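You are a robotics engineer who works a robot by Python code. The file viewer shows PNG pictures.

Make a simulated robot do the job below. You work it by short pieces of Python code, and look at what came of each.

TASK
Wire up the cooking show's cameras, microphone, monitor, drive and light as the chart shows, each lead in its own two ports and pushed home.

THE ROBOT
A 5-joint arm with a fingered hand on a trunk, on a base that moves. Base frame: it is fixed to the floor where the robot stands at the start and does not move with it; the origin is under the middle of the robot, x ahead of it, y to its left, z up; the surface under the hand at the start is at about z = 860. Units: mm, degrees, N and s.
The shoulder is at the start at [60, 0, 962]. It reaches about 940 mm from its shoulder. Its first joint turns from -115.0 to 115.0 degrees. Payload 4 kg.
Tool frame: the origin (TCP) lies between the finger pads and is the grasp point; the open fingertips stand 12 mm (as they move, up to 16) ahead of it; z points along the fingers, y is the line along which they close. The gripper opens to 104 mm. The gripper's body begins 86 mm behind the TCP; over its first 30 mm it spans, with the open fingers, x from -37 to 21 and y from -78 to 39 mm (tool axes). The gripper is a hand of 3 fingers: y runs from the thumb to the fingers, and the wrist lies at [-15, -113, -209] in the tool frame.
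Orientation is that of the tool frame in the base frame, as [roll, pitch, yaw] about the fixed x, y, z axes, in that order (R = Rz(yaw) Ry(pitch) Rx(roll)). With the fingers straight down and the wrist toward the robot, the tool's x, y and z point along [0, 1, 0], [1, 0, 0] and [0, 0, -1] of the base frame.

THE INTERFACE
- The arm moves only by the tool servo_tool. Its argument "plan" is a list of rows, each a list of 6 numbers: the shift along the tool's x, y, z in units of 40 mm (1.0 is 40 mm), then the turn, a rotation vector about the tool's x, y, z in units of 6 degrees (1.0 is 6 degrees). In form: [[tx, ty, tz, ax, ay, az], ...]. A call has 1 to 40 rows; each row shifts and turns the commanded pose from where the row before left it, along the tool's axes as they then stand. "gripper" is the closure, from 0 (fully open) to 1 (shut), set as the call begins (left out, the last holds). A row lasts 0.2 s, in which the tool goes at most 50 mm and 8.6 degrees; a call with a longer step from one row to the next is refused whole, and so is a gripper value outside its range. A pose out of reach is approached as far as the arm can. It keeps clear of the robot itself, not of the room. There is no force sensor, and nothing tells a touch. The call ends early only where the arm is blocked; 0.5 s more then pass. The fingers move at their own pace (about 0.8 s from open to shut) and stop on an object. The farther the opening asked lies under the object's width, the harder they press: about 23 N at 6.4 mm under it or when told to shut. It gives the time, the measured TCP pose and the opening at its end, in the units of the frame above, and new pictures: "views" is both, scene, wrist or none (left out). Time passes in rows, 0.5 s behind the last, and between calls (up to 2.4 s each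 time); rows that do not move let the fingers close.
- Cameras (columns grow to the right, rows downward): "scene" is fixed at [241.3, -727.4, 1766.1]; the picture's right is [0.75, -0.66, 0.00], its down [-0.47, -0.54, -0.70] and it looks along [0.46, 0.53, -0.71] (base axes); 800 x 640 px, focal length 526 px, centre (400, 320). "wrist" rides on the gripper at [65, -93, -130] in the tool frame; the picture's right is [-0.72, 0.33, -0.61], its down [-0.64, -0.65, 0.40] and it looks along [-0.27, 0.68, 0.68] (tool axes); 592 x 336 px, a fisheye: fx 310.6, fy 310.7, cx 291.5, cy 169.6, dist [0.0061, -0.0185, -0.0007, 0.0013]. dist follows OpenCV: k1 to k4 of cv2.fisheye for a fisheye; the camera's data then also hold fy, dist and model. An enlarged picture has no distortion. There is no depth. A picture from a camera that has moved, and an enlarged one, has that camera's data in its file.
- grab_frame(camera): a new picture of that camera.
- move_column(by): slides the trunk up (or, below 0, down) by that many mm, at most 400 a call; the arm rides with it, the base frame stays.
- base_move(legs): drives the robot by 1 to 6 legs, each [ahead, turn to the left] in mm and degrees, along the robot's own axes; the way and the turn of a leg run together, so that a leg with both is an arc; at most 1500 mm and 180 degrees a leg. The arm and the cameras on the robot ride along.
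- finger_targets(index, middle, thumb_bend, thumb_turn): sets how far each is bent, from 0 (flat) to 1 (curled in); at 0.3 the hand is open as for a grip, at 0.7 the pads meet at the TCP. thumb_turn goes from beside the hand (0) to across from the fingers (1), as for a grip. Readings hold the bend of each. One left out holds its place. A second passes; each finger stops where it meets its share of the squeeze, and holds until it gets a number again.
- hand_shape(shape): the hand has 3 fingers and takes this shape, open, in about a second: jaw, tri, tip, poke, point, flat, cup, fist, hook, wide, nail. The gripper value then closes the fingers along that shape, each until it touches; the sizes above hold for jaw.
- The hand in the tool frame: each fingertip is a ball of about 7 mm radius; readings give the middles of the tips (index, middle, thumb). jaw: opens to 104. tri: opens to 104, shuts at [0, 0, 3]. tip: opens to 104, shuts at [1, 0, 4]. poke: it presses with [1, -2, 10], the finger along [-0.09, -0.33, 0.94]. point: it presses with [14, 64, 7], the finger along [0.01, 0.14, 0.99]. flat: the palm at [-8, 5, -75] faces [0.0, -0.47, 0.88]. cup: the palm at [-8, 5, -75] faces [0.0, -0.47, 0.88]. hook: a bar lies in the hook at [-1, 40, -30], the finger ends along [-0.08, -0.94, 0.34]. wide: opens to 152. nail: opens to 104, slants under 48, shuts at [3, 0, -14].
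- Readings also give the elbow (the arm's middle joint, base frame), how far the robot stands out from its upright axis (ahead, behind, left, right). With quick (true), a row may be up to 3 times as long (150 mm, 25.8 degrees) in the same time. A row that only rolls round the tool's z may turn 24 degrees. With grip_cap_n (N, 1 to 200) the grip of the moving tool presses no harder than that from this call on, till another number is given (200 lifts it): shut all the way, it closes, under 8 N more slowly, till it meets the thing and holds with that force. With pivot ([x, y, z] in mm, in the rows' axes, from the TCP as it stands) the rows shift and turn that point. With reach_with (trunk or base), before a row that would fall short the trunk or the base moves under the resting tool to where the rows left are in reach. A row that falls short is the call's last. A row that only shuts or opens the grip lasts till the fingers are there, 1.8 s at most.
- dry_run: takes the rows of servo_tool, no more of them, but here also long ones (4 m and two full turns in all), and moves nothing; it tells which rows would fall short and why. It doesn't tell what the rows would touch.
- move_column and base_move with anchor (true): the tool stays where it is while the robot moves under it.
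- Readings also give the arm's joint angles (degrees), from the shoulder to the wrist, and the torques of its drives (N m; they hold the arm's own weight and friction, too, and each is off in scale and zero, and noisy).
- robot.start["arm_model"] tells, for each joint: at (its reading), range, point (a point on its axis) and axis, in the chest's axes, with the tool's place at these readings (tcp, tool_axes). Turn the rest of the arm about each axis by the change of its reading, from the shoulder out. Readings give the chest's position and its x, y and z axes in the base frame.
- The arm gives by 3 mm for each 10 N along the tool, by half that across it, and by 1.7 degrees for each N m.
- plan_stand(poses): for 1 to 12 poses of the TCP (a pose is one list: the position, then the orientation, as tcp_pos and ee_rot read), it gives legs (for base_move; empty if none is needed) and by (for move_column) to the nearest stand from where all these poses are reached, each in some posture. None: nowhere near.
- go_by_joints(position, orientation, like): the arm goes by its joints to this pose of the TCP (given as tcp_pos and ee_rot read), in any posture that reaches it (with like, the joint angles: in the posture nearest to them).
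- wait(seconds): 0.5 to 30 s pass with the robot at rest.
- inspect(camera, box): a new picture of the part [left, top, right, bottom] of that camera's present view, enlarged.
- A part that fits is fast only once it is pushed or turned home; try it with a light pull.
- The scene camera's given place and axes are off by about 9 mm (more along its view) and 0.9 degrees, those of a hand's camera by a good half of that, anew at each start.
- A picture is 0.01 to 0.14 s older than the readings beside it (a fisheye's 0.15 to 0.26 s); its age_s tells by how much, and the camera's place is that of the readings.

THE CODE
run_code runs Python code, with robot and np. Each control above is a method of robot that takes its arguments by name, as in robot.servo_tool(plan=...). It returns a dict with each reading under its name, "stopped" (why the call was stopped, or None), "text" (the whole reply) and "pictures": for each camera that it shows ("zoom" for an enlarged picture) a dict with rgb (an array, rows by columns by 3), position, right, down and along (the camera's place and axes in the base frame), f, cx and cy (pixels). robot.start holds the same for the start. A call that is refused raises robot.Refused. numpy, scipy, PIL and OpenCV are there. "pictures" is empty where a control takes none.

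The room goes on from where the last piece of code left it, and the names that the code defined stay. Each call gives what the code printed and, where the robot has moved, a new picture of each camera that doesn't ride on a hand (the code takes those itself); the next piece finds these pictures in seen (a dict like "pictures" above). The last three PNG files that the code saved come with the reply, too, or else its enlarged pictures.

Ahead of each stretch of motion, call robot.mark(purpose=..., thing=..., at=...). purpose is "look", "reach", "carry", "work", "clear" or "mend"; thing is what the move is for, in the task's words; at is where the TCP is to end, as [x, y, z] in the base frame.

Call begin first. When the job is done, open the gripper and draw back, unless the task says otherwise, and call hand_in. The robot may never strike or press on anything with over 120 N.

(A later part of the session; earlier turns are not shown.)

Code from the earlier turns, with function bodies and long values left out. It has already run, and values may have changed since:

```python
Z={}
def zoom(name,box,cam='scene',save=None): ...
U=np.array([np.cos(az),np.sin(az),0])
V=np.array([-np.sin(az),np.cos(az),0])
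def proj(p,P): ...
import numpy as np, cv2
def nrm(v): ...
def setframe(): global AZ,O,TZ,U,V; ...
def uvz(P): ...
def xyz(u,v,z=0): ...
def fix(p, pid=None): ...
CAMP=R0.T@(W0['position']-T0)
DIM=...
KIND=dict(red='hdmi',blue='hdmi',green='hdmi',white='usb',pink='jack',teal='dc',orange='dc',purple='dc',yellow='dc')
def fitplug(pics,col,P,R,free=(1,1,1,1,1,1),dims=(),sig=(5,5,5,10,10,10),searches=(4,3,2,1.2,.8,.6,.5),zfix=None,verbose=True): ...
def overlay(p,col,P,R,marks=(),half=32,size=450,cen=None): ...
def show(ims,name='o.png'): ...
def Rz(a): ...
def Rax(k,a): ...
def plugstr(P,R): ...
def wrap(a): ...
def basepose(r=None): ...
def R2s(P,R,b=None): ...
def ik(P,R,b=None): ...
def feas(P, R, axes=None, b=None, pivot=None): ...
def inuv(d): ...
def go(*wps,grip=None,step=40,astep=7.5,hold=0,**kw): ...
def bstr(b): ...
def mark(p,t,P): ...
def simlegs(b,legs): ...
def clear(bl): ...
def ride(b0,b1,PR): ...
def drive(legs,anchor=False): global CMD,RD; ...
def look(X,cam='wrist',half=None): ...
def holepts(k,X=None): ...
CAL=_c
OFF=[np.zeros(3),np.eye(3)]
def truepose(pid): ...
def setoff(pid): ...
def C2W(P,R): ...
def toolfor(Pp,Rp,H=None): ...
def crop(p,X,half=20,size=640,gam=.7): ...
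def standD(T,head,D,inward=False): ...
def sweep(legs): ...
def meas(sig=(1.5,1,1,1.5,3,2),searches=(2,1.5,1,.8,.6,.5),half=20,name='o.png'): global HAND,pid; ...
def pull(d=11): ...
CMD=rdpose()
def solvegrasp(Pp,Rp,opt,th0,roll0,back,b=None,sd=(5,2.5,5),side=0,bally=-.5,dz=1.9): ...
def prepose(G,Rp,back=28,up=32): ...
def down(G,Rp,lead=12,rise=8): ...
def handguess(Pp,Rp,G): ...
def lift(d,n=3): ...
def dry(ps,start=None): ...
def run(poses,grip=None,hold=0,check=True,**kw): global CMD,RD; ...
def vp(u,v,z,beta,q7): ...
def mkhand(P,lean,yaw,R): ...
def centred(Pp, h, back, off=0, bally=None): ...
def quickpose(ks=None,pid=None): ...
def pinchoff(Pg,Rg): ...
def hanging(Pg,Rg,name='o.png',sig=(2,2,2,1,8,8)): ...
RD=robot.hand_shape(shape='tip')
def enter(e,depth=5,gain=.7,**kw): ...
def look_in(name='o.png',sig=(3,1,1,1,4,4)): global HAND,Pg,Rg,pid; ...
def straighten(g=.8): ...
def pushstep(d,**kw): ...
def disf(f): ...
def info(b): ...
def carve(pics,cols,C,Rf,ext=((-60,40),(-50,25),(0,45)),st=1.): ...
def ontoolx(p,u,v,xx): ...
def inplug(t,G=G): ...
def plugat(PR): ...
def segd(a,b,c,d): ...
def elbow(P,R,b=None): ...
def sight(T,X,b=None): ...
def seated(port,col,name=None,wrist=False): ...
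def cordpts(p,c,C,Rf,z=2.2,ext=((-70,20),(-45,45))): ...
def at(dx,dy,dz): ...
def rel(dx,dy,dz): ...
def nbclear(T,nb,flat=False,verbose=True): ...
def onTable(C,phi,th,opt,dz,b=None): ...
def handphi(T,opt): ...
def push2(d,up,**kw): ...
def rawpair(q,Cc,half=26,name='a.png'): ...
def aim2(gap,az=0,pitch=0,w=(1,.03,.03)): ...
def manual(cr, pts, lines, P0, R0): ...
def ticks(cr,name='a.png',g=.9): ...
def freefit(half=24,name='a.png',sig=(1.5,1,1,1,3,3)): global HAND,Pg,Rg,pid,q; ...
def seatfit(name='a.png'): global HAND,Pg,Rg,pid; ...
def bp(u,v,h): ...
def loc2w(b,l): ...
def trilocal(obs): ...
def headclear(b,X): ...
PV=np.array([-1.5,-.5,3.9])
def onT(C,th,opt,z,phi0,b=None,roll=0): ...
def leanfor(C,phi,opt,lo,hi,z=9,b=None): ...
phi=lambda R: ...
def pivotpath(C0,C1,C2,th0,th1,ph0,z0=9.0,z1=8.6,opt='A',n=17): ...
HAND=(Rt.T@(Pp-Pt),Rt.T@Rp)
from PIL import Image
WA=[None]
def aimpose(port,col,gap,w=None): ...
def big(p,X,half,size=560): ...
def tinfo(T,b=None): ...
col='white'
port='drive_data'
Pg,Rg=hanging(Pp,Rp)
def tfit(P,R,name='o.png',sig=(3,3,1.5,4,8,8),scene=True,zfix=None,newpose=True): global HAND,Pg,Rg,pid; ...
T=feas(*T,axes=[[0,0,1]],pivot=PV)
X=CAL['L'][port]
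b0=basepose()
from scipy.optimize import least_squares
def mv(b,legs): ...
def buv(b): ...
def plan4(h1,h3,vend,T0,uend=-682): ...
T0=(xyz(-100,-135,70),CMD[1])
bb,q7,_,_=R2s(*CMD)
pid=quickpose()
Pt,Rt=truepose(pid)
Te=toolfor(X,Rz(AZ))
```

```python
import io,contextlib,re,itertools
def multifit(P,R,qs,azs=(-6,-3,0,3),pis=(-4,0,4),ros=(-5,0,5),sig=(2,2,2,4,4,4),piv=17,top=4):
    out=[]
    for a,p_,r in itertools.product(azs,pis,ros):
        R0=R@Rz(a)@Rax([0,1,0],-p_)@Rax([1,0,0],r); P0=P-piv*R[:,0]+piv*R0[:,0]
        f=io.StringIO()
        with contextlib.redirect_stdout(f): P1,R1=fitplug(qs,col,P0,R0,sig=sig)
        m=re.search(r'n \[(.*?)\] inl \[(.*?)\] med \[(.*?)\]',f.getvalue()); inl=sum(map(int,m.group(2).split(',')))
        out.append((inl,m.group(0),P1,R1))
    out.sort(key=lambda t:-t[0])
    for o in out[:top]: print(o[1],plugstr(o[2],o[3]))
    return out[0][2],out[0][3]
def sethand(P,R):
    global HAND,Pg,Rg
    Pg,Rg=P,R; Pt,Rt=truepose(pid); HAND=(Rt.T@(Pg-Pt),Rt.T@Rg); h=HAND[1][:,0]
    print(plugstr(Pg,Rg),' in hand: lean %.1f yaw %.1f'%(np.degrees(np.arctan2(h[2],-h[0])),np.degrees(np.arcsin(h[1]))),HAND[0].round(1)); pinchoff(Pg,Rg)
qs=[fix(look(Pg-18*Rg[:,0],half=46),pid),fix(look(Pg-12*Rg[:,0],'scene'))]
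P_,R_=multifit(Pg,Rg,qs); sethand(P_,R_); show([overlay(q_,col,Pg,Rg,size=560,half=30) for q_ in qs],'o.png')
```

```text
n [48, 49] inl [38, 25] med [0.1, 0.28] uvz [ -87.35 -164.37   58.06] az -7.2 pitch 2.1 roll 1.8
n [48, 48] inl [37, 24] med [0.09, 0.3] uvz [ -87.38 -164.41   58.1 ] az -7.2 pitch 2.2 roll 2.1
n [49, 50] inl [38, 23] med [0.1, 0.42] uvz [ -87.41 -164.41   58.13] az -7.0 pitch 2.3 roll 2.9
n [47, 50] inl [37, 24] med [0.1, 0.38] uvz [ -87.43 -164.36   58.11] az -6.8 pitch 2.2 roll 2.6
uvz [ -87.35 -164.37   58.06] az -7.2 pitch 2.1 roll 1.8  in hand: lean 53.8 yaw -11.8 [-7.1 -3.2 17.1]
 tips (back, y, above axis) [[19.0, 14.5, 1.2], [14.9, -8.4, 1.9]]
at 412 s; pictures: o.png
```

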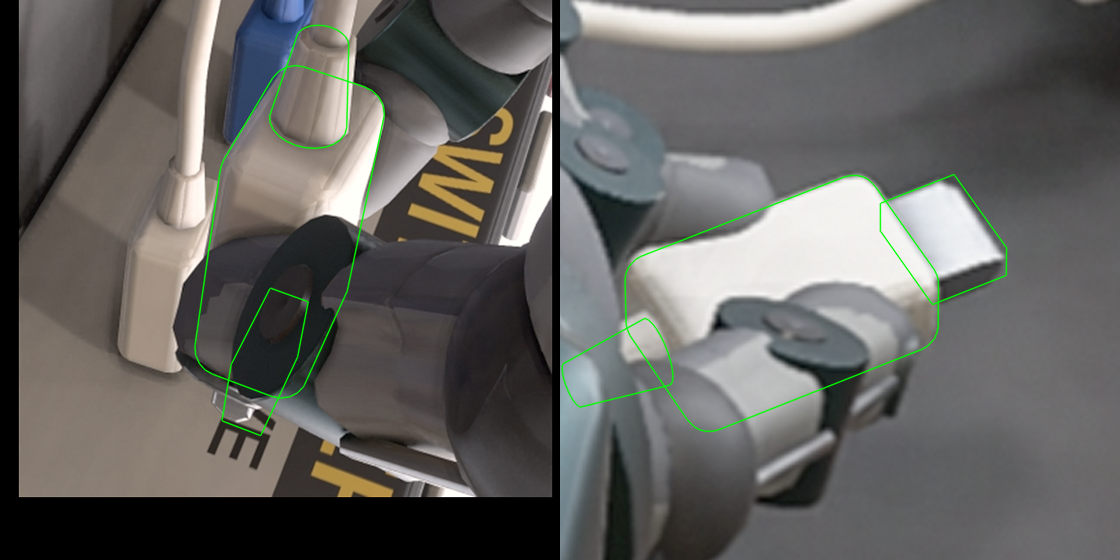

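```python
c1=crop(qs[0],Pg-14*Rg[:,0],half=24,size=700); c2=crop(qs[1],Pg-14*Rg[:,0],half=27,size=700)
print(type(c1), c1.keys() if isinstance(c1,dict) else [type(x) for x in c1])
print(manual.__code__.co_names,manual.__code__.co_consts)
ticks([c1,c2],'a.png')
```

```text
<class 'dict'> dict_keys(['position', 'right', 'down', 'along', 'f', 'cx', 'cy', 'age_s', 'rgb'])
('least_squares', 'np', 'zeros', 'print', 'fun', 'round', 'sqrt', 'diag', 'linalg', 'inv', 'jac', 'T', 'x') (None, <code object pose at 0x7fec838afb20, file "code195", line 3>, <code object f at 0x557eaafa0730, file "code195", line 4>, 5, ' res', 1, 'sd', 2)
at 412 s; pictures: a.png
```

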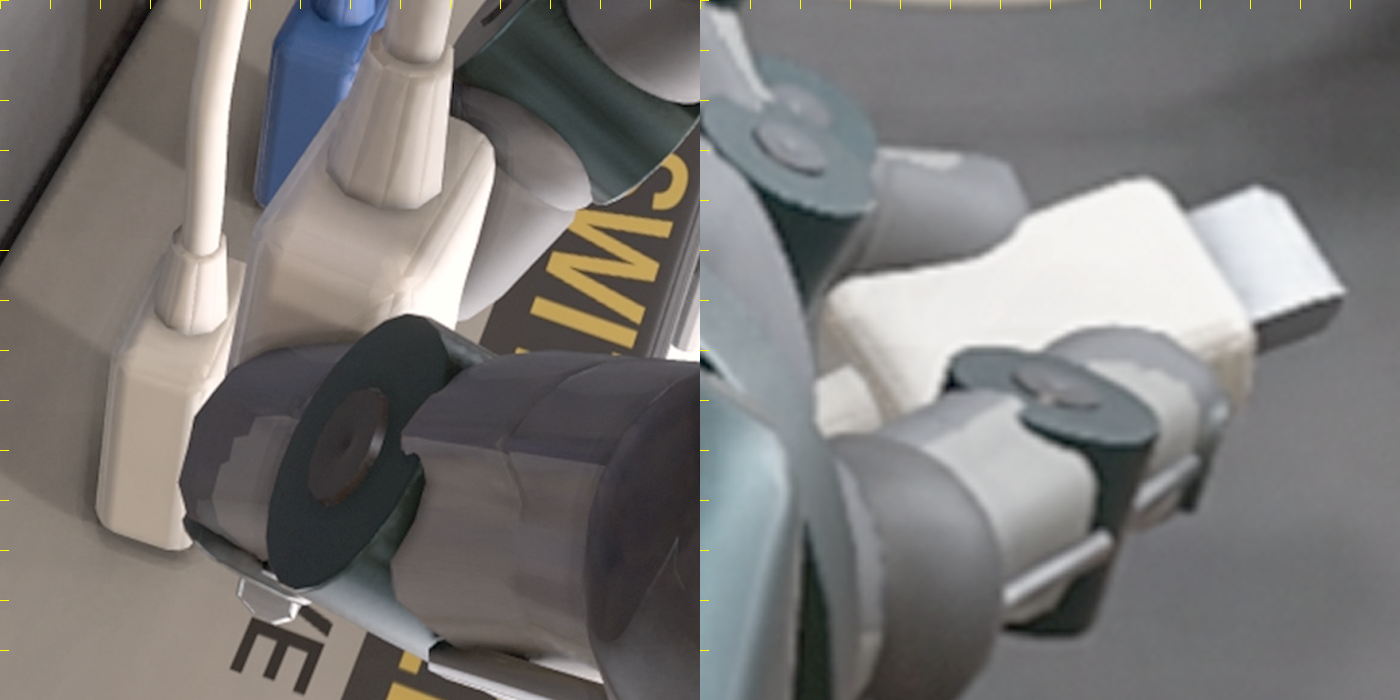

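```python
from scipy.spatial.transform import Rotation as Rot
def handfit(obs,P0,R0,prior=(5,5,5,8,8,8)):
    def pose(x): return P0+x[:3],R0@Rot.from_rotvec(np.radians(x[3:6])).as_matrix()
    def f(x):
        P,R=pose(x); r=[]
        for c,p3,px in obs:
            if len(p3)==2:
                a=np.array(proj(c,P+R@np.array(p3[0],float))[:2]); b=np.array(proj(c,P+R@np.array(p3[1],float))[:2]); n=nrm(np.array([b[1]-a[1],a[0]-b[0]])); r.append((np.array(px)-a)@n/4)
            else: r+=list((np.array(proj(c,P+R@np.array(p3,float))[:2])-px)/4)
        return np.r_[r,x/np.array(prior)]
    s=least_squares(f,np.zeros(6)); print('res',s.fun[:-6].round(1)); return pose(s.x)
obs=[(c1,(-30,0,0),(386,168)),(c1,((-30,0,0),(-40,0,0)),(414,47)),(c1,(8.6,-6,0),(266,612)),
(c2,(8.5,-6,2.25),(643,291)),(c2,(8.3,6,2.25),(560,186)),(c2,((0,-6,2.25),(9,-6,2.25)),(555,322)),(c2,((0,6,2.25),(9,6,2.25)),(490,212)),(c2,((-30,8.7,5.3),(0,8.7,5.3)),(360,208)),(c2,((-30,8.7,5.3),(0,8.7,5.3)),(150,279))]
P_,R_=handfit(obs,Pg,Rg); print(plugstr(P_,R_))
P2_,R2_=fitplug(qs,col,P_,R_,sig=(.5,.5,.5,2,1,1),searches=(1,.8,.6,.5)); sethand(P2_,R2_)
show([overlay(q_,col,Pg,Rg,size=560,half=30) for q_ in qs],'o.png')
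```

```text
res [ 0.   0.   0.1 -0.4  0.3 -1.1 -0.2  0.7 -0.  -0.2  0.2 -0.6  0.7]
uvz [ -87.51 -163.7    57.  ] az -6.8 pitch -0.2 roll 3.7
 fit white n [43, 47] inl [42, 25] med [0.07, 0.25] d [ 0.63  0.1  -0.22  0.21  0.48  0.69] sd [0.15 0.15 0.1  0.51 0.47 0.58]
uvz [ -86.85 -163.48   56.68] az -6.1 pitch -0.7 roll 3.9  in hand: lean 56.6 yaw -10.7 [-6.2 -2.3 18.4]
 tips (back, y, above axis) [[19.2, 13.6, 1.8], [15.6, -9.3, 2.5]]
at 412 s; pictures: o.png
```

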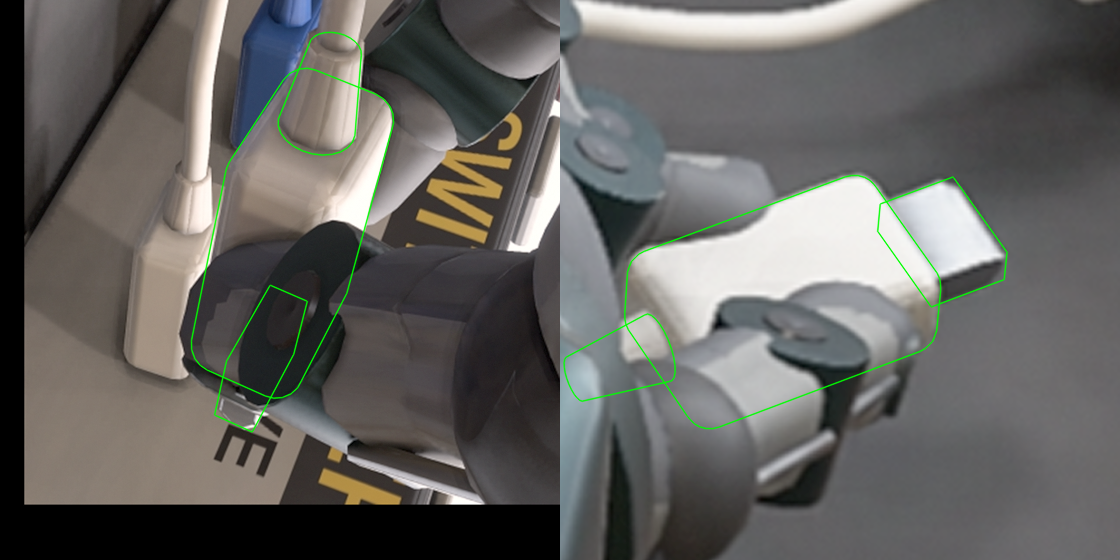

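```python
def aimat(b,w=(1,1,1),H=None,prt=None):
    H=H or HAND; X=CAL['L'][prt or port]; T=toolfor(X,Rz(AZ),H); piv=H[0]+9*H[1][:,0]
    T=feas(*T,axes=[w[0]*U,w[1]*V,[0,0,w[2]]],pivot=piv,b=b); k=ik(*T,b=b)
    return plugstr(T[0]+T[1]@H[0],T[1]@H[1]),k['D'],k['q'].round(),uvz(T[0]+T[1]@CAMP).round()
Te=toolfor(X,Rz(AZ)); print(bstr(standD(Te,-37,640)))
for u,v in ((-680,-800),(-680,-850),(-668,-870),(-668,-890)):
    b=bp(u,v,-38); k=ik(*Te,b=b); print(u,v,k['eps'],k['D'],round(clear([b]))); print('   ',aimat(b)); print('   ',aimat(b,(1,1.55,.8)))
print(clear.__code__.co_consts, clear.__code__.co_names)
for h in (-20,-38,-50,-60): print(h,[round(clear([bp(-670,v,h)])) for v in (-700,-750,-800,-850,-900,-950,-1000)])
```

```text
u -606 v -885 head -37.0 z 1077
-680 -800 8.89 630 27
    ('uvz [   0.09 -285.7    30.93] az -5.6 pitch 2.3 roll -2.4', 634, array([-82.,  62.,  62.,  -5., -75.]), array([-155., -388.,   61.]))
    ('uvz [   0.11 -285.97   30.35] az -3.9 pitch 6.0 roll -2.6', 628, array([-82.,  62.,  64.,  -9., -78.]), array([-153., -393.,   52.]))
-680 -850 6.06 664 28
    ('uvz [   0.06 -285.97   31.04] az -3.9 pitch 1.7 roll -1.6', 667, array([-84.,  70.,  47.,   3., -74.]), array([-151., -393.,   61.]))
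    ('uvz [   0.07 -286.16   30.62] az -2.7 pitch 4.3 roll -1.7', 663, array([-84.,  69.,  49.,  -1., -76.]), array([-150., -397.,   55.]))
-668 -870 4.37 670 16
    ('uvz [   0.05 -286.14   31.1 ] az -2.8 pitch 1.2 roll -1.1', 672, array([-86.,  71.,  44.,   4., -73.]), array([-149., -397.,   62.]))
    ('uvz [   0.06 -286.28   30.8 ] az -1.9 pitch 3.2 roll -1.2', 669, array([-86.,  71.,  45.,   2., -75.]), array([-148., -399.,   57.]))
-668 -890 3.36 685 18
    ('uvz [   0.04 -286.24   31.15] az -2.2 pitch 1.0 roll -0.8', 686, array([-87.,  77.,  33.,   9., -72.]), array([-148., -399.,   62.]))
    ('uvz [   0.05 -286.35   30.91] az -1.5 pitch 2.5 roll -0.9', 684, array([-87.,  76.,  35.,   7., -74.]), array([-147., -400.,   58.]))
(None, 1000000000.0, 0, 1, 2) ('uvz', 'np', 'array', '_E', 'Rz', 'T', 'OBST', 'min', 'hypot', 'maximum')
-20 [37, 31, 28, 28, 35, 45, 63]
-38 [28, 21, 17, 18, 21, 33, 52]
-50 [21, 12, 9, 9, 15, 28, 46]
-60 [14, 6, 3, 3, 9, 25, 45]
at 412 s; pictures: none, as the robot has not moved
```

```python
b0=basepose(); T0=CMD
def plan4(h1,h3,vend,T0,uend=-682,hend=-41):
    def build(x):
        L1_,a1,L2_,a2=x; hb=wrap(b0[2]-AZ)
        l1=[[0,h1-hb]]; b1=mv(b0,l1); l2=[[-L1_,-a1]]; b2=mv(b1,l2); T2=ride(b1,b2,T0); l3=[[0,h3-(h1-a1)]]; b3=mv(b2,l3); l4=[[L2_,a2]]; b4=mv(b3,l4); T4=ride(b3,b4,T2)
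        return (l1,l2,l3,l4),(b1,b2,b3,b4),(T2,T4)
    def res(x):
        ls,bs,Ts=build(x); return np.r_[(buv(bs[3])-[uend,vend]),.05*(uvz(Ts[0][0])[:2]-[-190,-170]),.05*(uvz(Ts[1][0])[:2]-[-130,-270]),2*(wrap(bs[3][2]-AZ)-hend)]
    x=least_squares(res,[150,8,230,15]).x; ls,bs,Ts=build(x); allb=simlegs(b0,sum(ls,[]))
    print(np.round(ls,1).tolist(),bstr(bs[3]),[uvz(T[0]).round().tolist() for T in Ts],'clear',round(clear(allb)),[ (ik(*T,b=b)['D'],ik(*T,b=b)['eps'],ik(*T,b=b)['q'][0].round()) for T,b in ((T0,bs[0]),(Ts[0],bs[2]))]); return ls
for h1 in (-10,0,10): ls=plan4(h1,-54,-850,T0)
ls=plan4(-2,-54,-850,T0)
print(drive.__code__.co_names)
drive(ls[0],anchor=True); print(bstr(basepose()),uvz(CMD[0]),RD['joint angles'],RD['stopped'],RD['gripper_width'])
```

```text
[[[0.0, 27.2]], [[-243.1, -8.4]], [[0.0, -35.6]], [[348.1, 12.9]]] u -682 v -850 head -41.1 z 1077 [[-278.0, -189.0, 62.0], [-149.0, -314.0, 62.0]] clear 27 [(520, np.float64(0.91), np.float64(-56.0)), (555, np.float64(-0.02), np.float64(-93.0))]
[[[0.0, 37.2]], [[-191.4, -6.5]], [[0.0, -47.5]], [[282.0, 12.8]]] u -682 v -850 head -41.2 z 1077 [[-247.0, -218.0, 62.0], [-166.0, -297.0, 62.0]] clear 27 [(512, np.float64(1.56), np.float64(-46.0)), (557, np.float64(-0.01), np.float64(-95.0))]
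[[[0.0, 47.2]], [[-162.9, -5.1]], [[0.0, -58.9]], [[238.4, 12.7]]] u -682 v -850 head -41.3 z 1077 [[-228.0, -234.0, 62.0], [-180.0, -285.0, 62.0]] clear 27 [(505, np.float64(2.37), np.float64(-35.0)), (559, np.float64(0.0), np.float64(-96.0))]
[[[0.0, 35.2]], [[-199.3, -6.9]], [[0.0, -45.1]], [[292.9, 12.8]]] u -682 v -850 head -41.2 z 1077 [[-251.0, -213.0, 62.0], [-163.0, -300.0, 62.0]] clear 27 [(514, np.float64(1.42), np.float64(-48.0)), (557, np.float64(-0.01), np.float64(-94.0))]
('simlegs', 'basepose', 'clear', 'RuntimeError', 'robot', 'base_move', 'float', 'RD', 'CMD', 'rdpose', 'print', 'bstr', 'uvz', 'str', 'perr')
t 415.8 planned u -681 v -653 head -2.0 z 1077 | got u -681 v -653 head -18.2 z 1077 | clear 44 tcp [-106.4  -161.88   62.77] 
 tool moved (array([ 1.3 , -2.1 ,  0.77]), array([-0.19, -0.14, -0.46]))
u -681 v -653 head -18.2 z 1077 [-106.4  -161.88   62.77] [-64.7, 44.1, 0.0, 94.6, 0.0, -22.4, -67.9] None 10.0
at 416 s; pictures: scene
```

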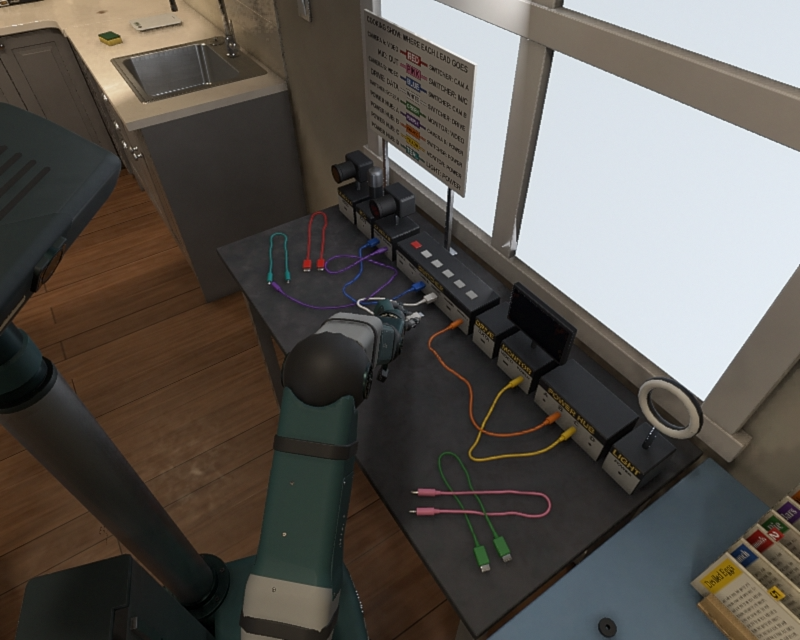

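```python
print(RD['text'][:300])
drive([[0,15]],anchor=True); print(RD['text'][:200])
b0=basepose(); hb=wrap(b0[2]-AZ); ls=plan4(hb,-54,-850,CMD)
```

```text
time: 415.8
tcp_pos: [802.9, -144.6, 923.1]
ee_rot: [179.5, 56.3, 175.4]
gripper_width: 10.0
shape: tip
bend: [0.68, 1.0, 0.66, 1.0]
fingertips: [[1.6, 11.1, 2.9], [-9.3, -2.6, -57.7], [1.2, -11.8, 2.6]]
joint angles: [-64.7, 44.1, 0.0, 94.6, 0.0, -22.4, -67.9]
joint torques: [-0.43, -15.96, 1.22, -
t 421.9 planned u -681 v -653 head -3.2 z 1077 | got u -681 v -653 head -3.0 z 1077 | clear 52 tcp [-107.79 -160.44   63.49] 
 tool moved (array([-1.16,  1.63,  0.72]), array([-0.13, -0.35, -0.43]))
time: 421.9
tcp_pos: [800.0, -142.8, 923.5]
ee_rot: [-180.0, 56.5, 175.5]
gripper_width: 10.4
shape: tip
bend: [0.68, 1.0, 0.66, 1.0]
fingertips: [[1.7, 10.6, 3.3], [-9.3, -2.6, -57.7], [1.4, -12.1, 2
[[[0.0, 0.0]], [[-203.3, -7.0]], [[0.0, -44.0]], [[298.5, 12.8]]] u -682 v -850 head -41.2 z 1077 [[-254.0, -211.0, 63.0], [-162.0, -302.0, 63.0]] clear 27 [(514, np.float64(-0.07), np.float64(-49.0)), (557, np.float64(-1.41), np.float64(-95.0))]
at 422 s; pictures: scene
```

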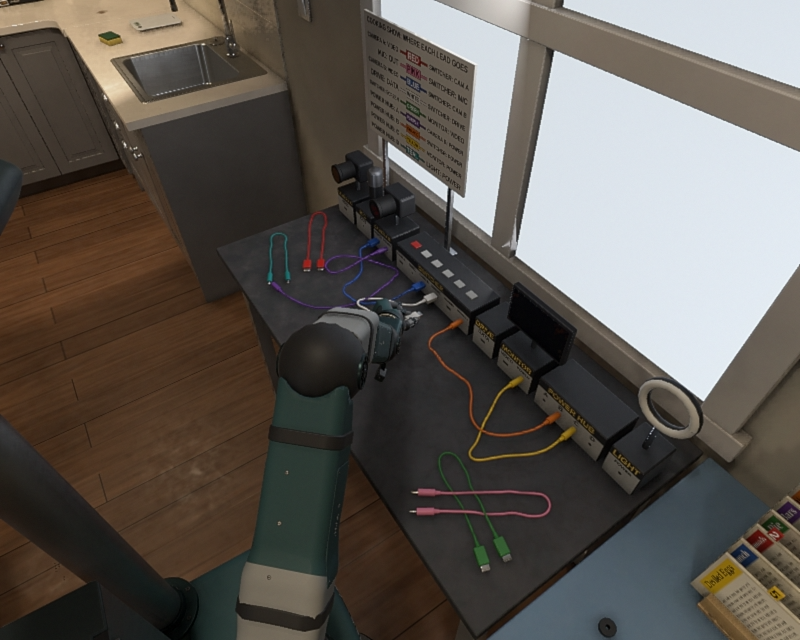

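```python
drive(ls[1]); 
for i in range(3):
    hb=wrap(basepose()[2]-AZ)
    if hb<-52.5: break
    drive([[0,-54-hb]],anchor=True)
print(RD['gripper_width'],RD['joint angles'])
```

```text
t 424.6 planned u -883 v -630 head -10.0 z 1077 | got u -885 v -627 head -10.4 z 1076 | clear 55 tcp [-253.39 -215.45   63.36] 
t 428.6 planned u -885 v -627 head -54.0 z 1076 | got u -885 v -627 head -28.2 z 1076 | clear 237 tcp [-251.16 -218.28   63.35] 
 tool moved (array([ 1.78, -3.14, -0.  ]), array([0.06, 0.2 , 0.41]))
t 433.6 planned u -885 v -627 head -54.0 z 1076 | got u -885 v -627 head -54.3 z 1076 | clear 237 tcp [-248.87 -219.98   61.92] 
 tool moved (array([ 2.02, -2.02, -1.44]), array([ 0.18, -0.13, -0.07]))
10.5 [-93.4, 47.8, 0.0, 87.0, 0.0, -18.6, -67.8]
at 434 s; pictures: scene
```

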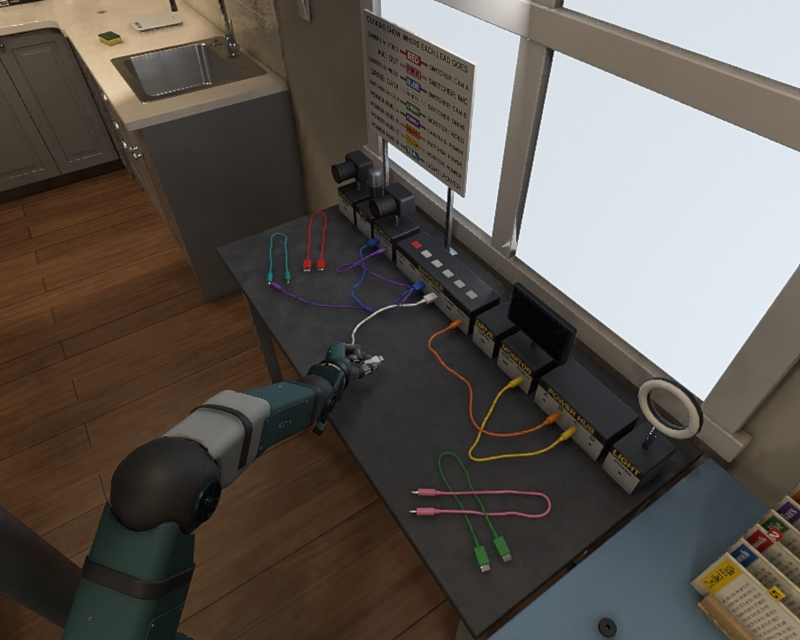

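```python
b0=basepose()
x=least_squares(lambda x:np.r_[buv(mv(b0,[[x[0],x[1]]]))-[-680,-852],.5*(wrap(mv(b0,[[x[0],x[1]]])[2]-AZ)+41)],[298,13]).x; legs=[list(x)]; print(legs); sweep(legs)
drive(legs)
print(RD['gripper_width'],RD['joint angles'])
pid=quickpose(); Pt,Rt=truepose(pid); tfit(Pt+Rt@HAND[0],Rt@HAND[1],sig=(1.5,1.5,1.5,3,3,3),newpose=False)
print(aimat(None,(1,1.55,.8)))
zoom('b',[255,205,455,365]); Image.fromarray(Z['b']['rgb']).save('b.png')
```

```text
[[np.float64(305.35570469035605), np.float64(13.26410718491481)]]
 sweep [[-249.0, -220.0, 62.0], [-204.0, -268.0, 62.0], [-154.0, -310.0, 62.0]]
t 436.1 planned u -680 v -852 head -41.0 z 1076 | got u -680 v -854 head -41.3 z 1075 | clear 25 tcp [-150.85 -314.76   63.91] 
10.5 [-93.4, 47.8, 0.0, 86.9, 0.0, -18.5, -67.8]
 pose 146 4 ports, dp [-0.07 -0.74 -0.03 -0.04  0.01 -0.05] max res 0.5
 fit white n [48, 34] inl [44, 10] med [0.09, 0.62] d [-0.15 -2.05 -0.26 -5.8  -4.44  4.59] sd [0.18 0.17 0.08 0.44 0.47 0.82]
uvz [-132.2  -315.43   59.63] az 3.6 pitch 4.1 roll -2.0  in hand: lean 52.0 yaw -6.2 [-6.7 -3.1 17.6] pinch [-146.71 -315.29   62.95]
 tips (back, y, above axis) [[18.2, 14.3, 3.3], [17.0, -8.6, 2.8]]
('uvz [   0.06 -286.2    30.72] az -2.4 pitch 3.7 roll -1.4', 670, array([-88.,  71.,  45.,  -0., -67.]), array([-155., -388.,   54.]))
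at 437 s; pictures: scene, o.png, b.png
```

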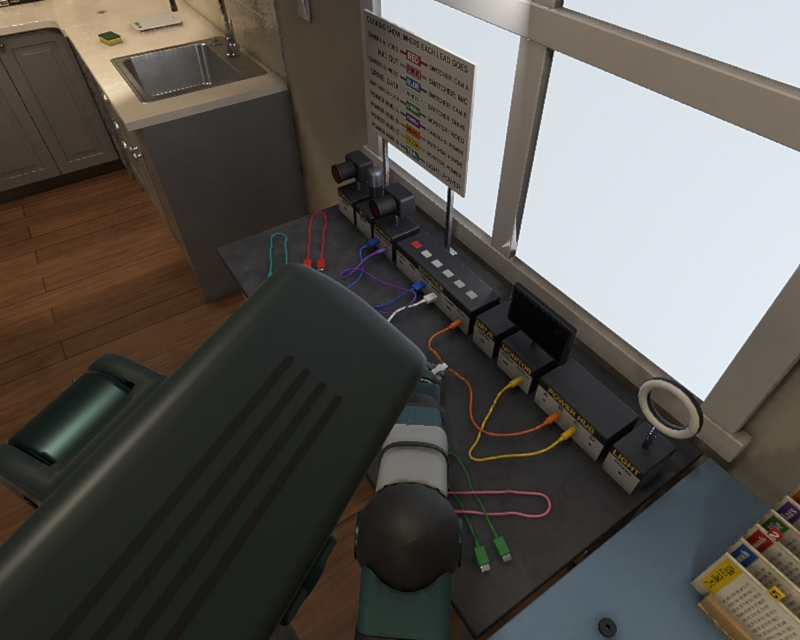

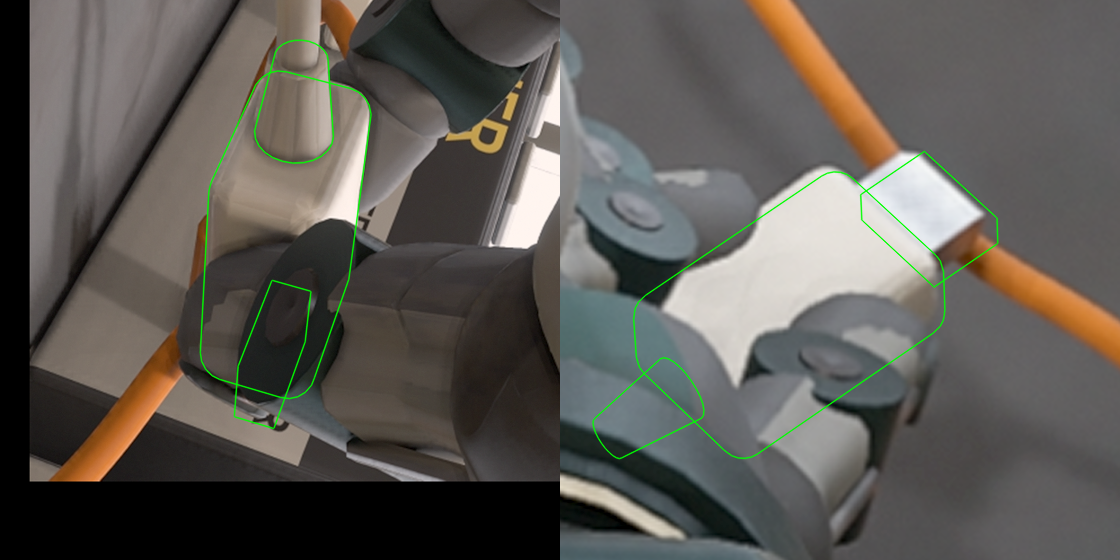

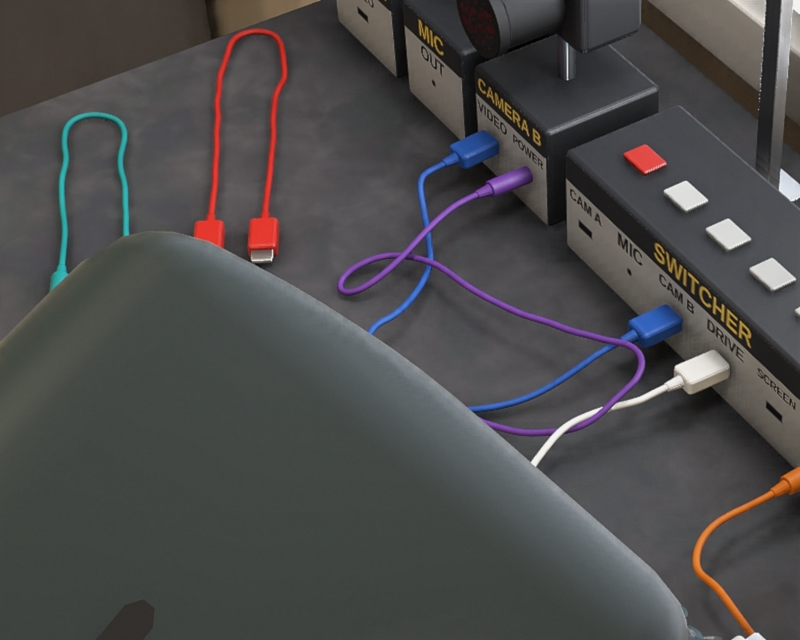

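```python
WA[0]=(1,1.4,.8); w_=WA[0]
setoff(pid)
T1=aimpose(port,col,30); T1=(T1[0]+[0,0,6],T1[1]); T2=aimpose(port,col,3.5)
go(T1,T2,step=22,hold=3)
e=meas(); print(e)
```

```text
off [ 0.04 -0.74 -0.03] [-0.04  0.01 -0.05]
 aim uvz [ -38.96 -286.34   31.  ] az -1.5 pitch 1.9 roll -0.9 644
 aim uvz [ -12.45 -286.23   30.86] az -2.3 pitch 2.8 roll -1.3 662
t 439.4 tcp uvz [ -30.61 -282.84   35.7 ] err [0.3  0.88 0.12] [ 0.05  0.03 -0.  ] late [-0.93  0.71 -2.14] w 9.7 
 pose 147 2 ports, dp [ 1.09 -1.27 -0.4   0.03 -0.   -0.02] max res 0.1
 fit white n [46, 25] inl [42, 6] med [0.09, 0.75] d [ 0.62  0.33  0.82 -1.64 -1.15  0.25] sd [0.23 0.22 0.08 0.66 0.39 0.84]
 plug uvz [ -10.34 -285.28   31.74] az -1.9 pitch 3.9 roll -2.9
 in hand [-7.96 -2.74 17.45] lean 129.1 yaw -5.9 roll 4.4
 torques [-0.11, -19.7, 1.38, -5.22, 0.06, -0.67, -0.07]
 TIP-PORT [-1.41  1.    1.06]
[-1.41  1.    1.06]
at 439 s; pictures: scene, o.png
```

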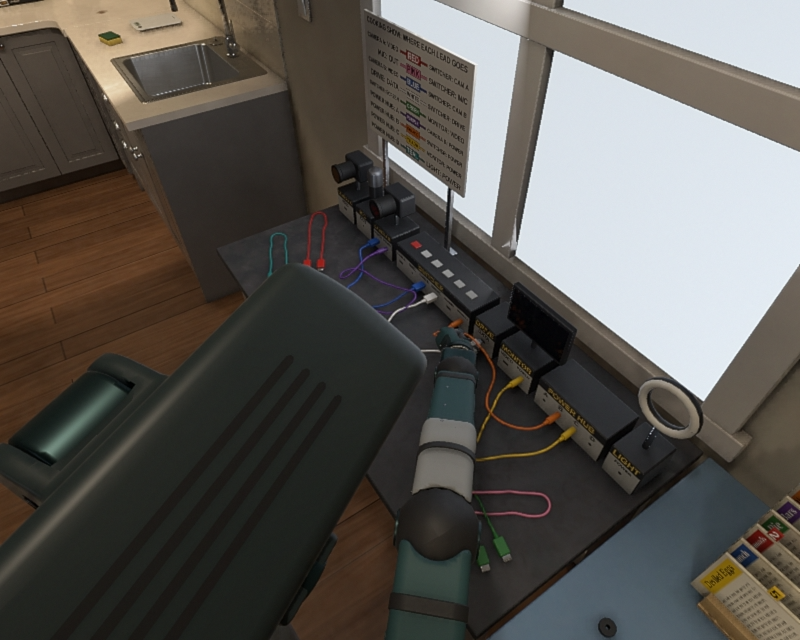

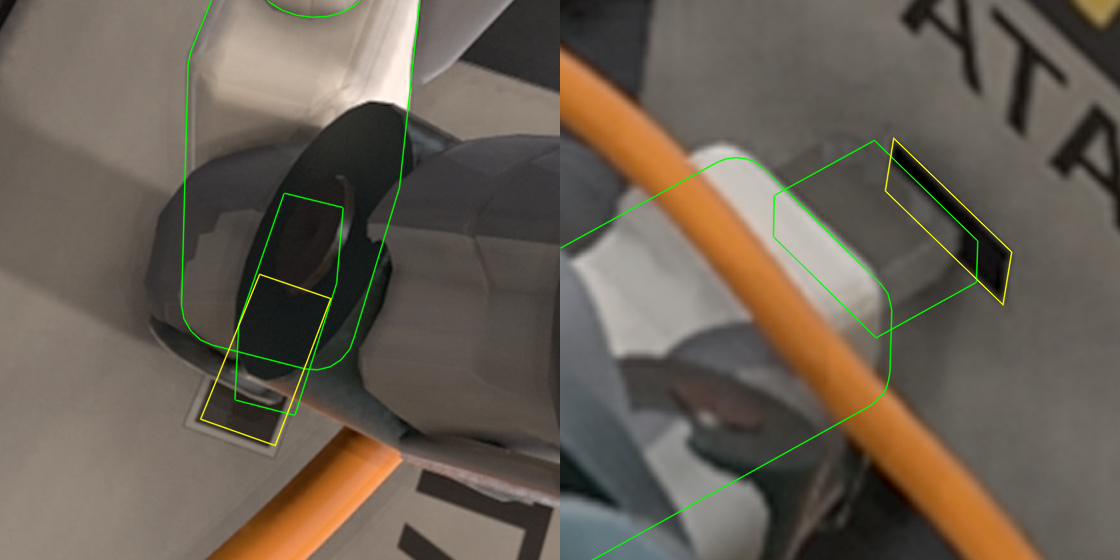

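```python
zoom('b',[410,290,570,418]); Image.fromarray(Z['b']['rgb']).save('b.png')
w=robot.grab_frame(camera='wrist')['pictures']['wrist']
Image.fromarray(w['rgb']).resize((1184,672)).save('w.png')
X=CAL['L'][port]
qs=[fix(look(X-20*U,half=46),pid),fix(look(X-12*U,'scene'))]
c1=crop(qs[0],X-22*U,half=25,size=700); c2=crop(qs[1],X-12*U,half=22,size=700); ticks([c1,c2],'a.png')
```

```text
at 439 s; pictures: b.png, w.png, a.png
```

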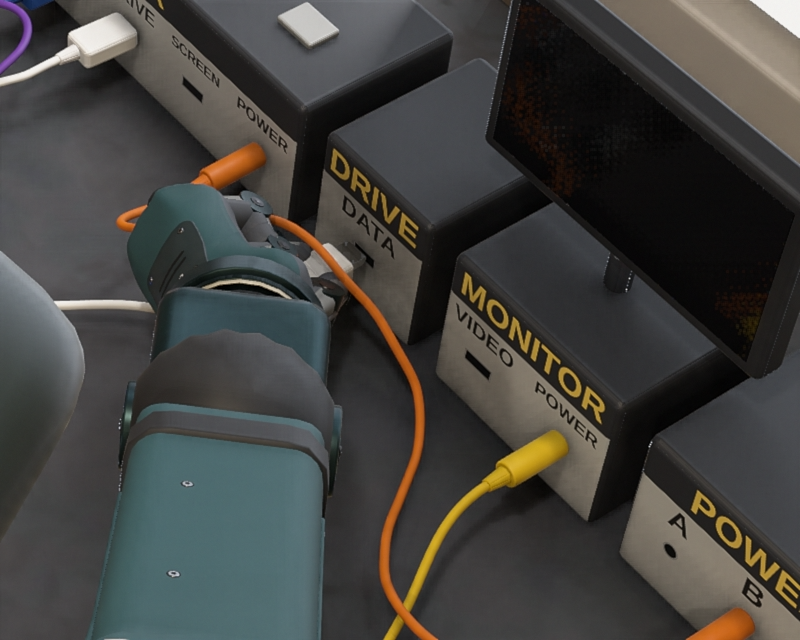

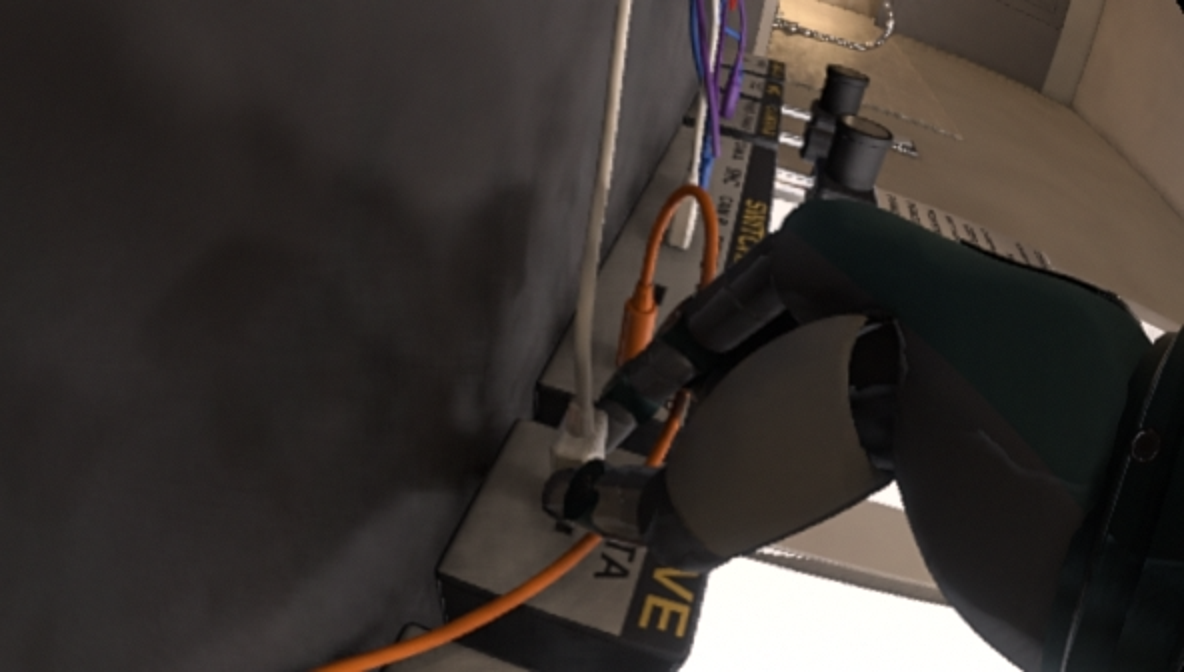

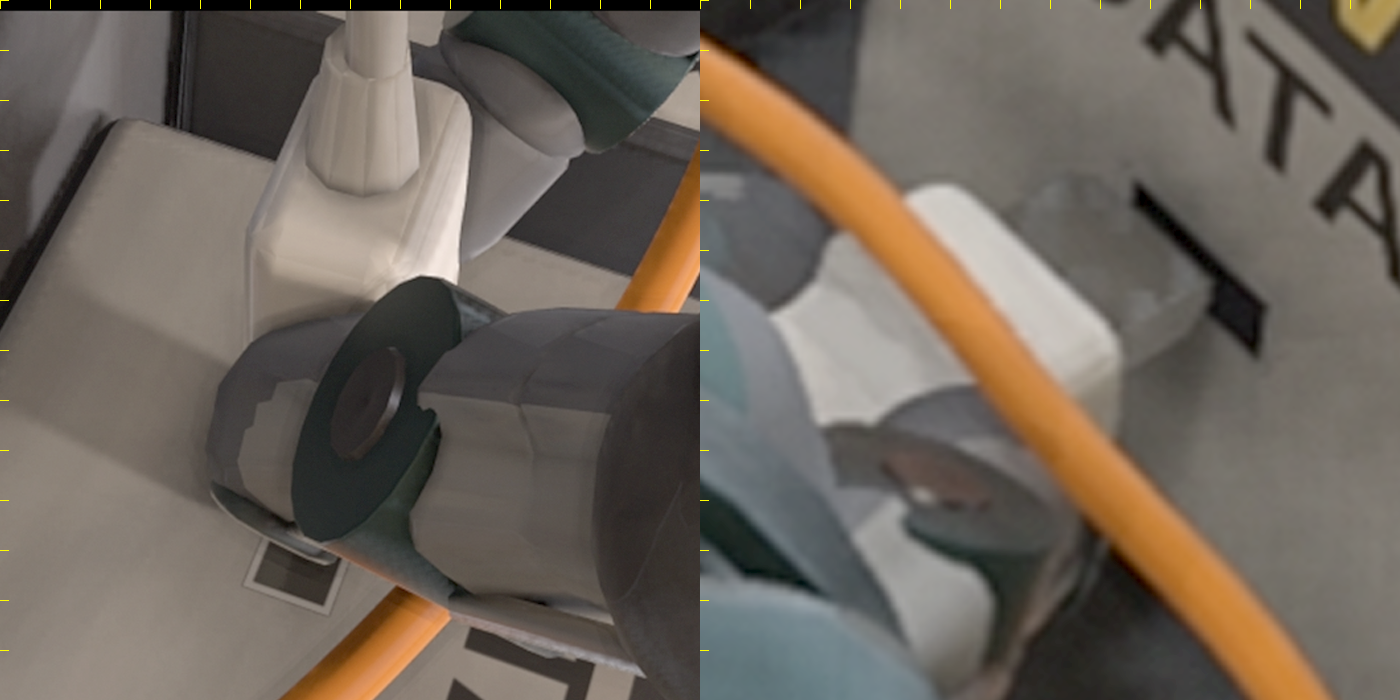

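```python
Pt,Rt=truepose(pid); Pg,Rg=Pt+Rt@HAND[0],Rt@HAND[1]
obs=[(c1,(-30,0,0),(362,158)),(c1,((-30,0,0),(-40,0,0)),(374,58)),
(c2,(8.5,-6,2.25),(508,281)),(c2,(8.3,6,2.25),(378,172)),(c2,((0,-6,2.25),(9,-6,2.25)),(425,322)),(c2,((0,6,2.25),(9,6,2.25)),(303,213)),(c2,((-30,8.7,5.3),(0,8.7,5.3)),(135,237)),(c2,((-30,8.7,5.3),(0,8.7,5.3)),(205,195)),(c2,((-.8,8,5.3),(-.8,-8,5.3)),(330,255))]
P_,R_=handfit(obs,Pg,Rg,prior=(3,3,3,3,3,3)); print(plugstr(P_,R_))
P2_,R2_=fitplug(qs,col,P_,R_,sig=(.5,.5,.5,2,1.5,1.5),searches=(1,.8,.6,.5)); sethand(P2_,R2_); print('TIP',inuv(Pg+9*Rg[:,0]-X))
show([overlay(q_,col,Pg,Rg,size=560,half=24,marks=[holepts(port)]) for q_ in qs],'o.png')
```

```text
res [ 0.5 -1.   0.1 -0.3 -1.  -0.3 -0.7  0.9  0.1  0.8  0.8 -0.3]
uvz [  -9.63 -282.84   30.29] az 1.8 pitch 1.5 roll -2.8
 fit white n [40, 24] inl [38, 14] med [0.07, 0.21] d [-0.05 -0.28  0.46  0.21 -1.04  0.42] sd [0.19 0.17 0.08 0.76 0.37 0.77]
uvz [  -9.7  -282.97   31.03] az 2.3 pitch 2.5 roll -2.6  in hand: lean 52.4 yaw -1.7 [-7.8 -0.5 18.5]
 tips (back, y, above axis) [[17.2, 11.7, 2.0], [18.4, -11.7, 3.4]]
TIP [-0.75  3.97  0.12]
at 439 s; pictures: o.png
```

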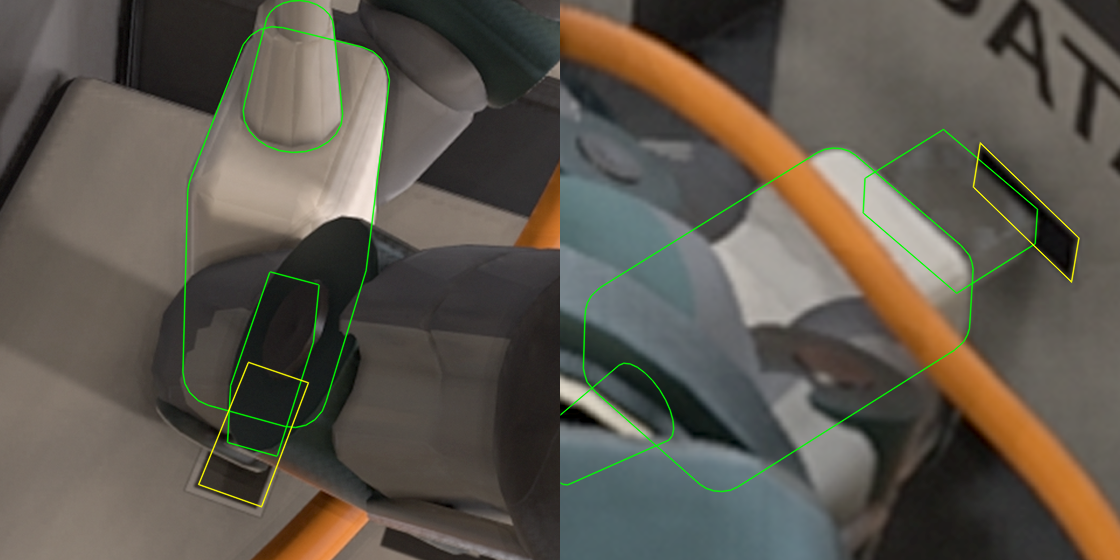

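```python
WA[0]=(1,1,1); w_=WA[0]
setoff(pid); T1=aimpose(port,col,1.6); T1=(T1[0]+.3*V,T1[1]); go(T1,step=2.5,hold=3)
def m2(sig=(1,1,1,1.5,1.5,2),searches=(1.5,1,.8,.6,.5),name='o.png',half=22):
    global pid,qs
    pid=quickpose(); Pt,Rt=truepose(pid); X=CAL['L'][port]; tl=DIM[KIND[col]]['tl']
    P,R=Pt+Rt@HAND[0],Rt@HAND[1]
    qs=[fix(look(P-14*R[:,0],half=50),pid),fix(look(X-10*U,'scene'))]
    P,R=fitplug(qs,col,P,R,sig=sig,searches=searches); sethand(P,R); e=inuv(Pg+tl*Rg[:,0]-X); print('TIP',e,RD['joint torques'])
    show([overlay(q_,col,Pg,Rg,size=620,half=half,marks=[holepts(port)]) for q_ in qs],name); return e
e=m2()
```

```text
off [ 1.56 -0.21 -0.27] [ 0.08  0.02 -0.02]
 aim uvz [ -10.56 -286.61   31.31] az 0.2 pitch -0.1 roll 0.1 660
t 440.5 tcp uvz [ -29.98 -285.33   36.35] err [ 1.6   1.23 -0.36] [-0.08 -0.23  0.08] late [ 1.26  1.98 -0.59] w 9.7 
 pose 148 2 ports, dp [ 0.43 -0.85 -0.04  0.01 -0.    0.07] max res 0.1
 fit white n [40, 24] inl [39, 14] med [0.07, 0.25] d [-1.19 -1.55  0.38 -1.61 -0.1  -2.37] sd [0.2  0.17 0.07 0.65 0.43 0.79]
uvz [ -11.14 -287.77   31.68] az -2.0 pitch 0.3 roll -1.7  in hand: lean 52.1 yaw -4.0 [-7.5 -2.6 17.2]
 tips (back, y, above axis) [[16.5, 13.8, 1.5], [16.7, -9.6, 3.0]]
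TIP [-2.18 -1.51  0.44] [-0.29, -19.37, 1.45, -5.54, 0.06, -0.62, -0.08]
at 441 s; pictures: scene, o.png
```

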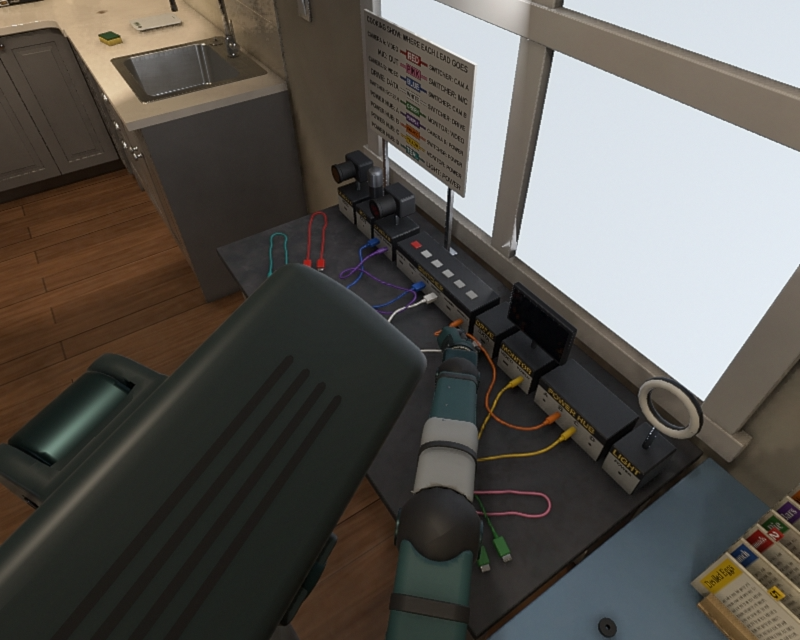

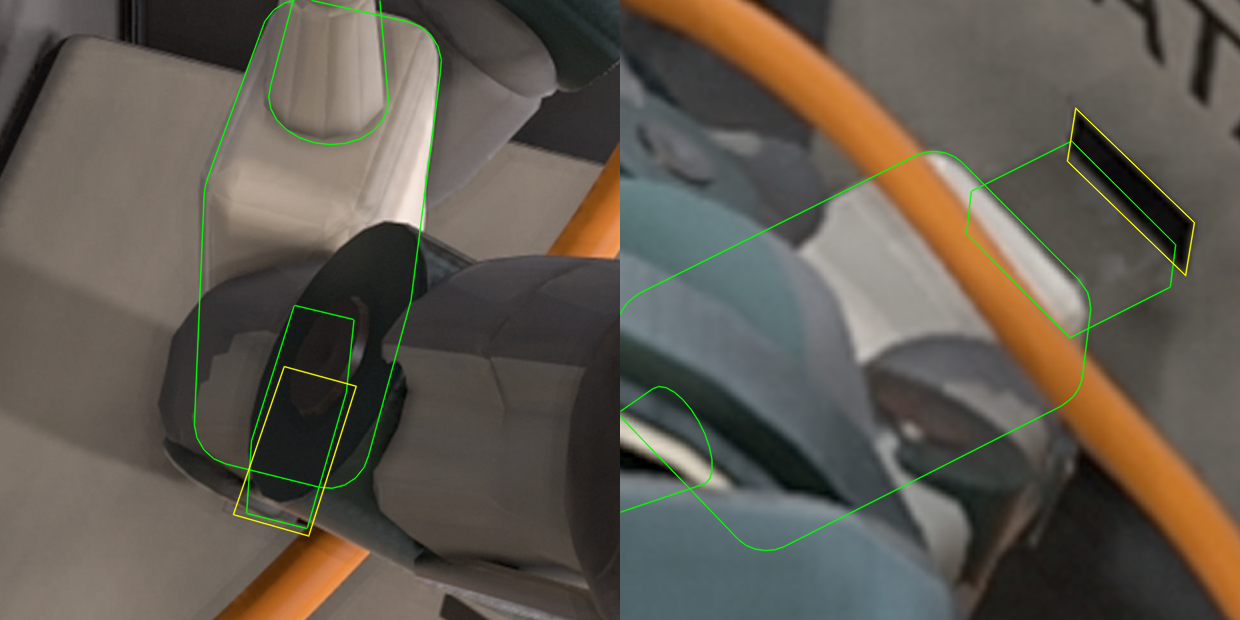

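```python
Po,Ro=truepose(pid-1); Pn,Rn=truepose(pid); rel=Ro.T@(X-22*U-Po)
c1n=crop(qs[0],Pn+Rn@rel,half=25,size=700); c2n=crop(qs[1],X-12*U,half=22,size=700)
ticks([c1n,c2n],'a.png')
Image.fromarray(np.dstack([np.asarray(c1['rgb'])[...,1],np.asarray(c1n['rgb'])[...,1],np.asarray(c1n['rgb'])[...,1]]).astype(np.uint8)).save('b.png')
print(uvz(Po),uvz(Pn),RD['fingertips'])
```

```text
[ -28.71 -286.42   35.95] [ -29.42 -286.11   36.31] [[0.9, 11.2, 4.0], [-9.3, -2.6, -57.7], [0.9, -12.2, 1.6]]
at 441 s; pictures: a.png, b.png
```

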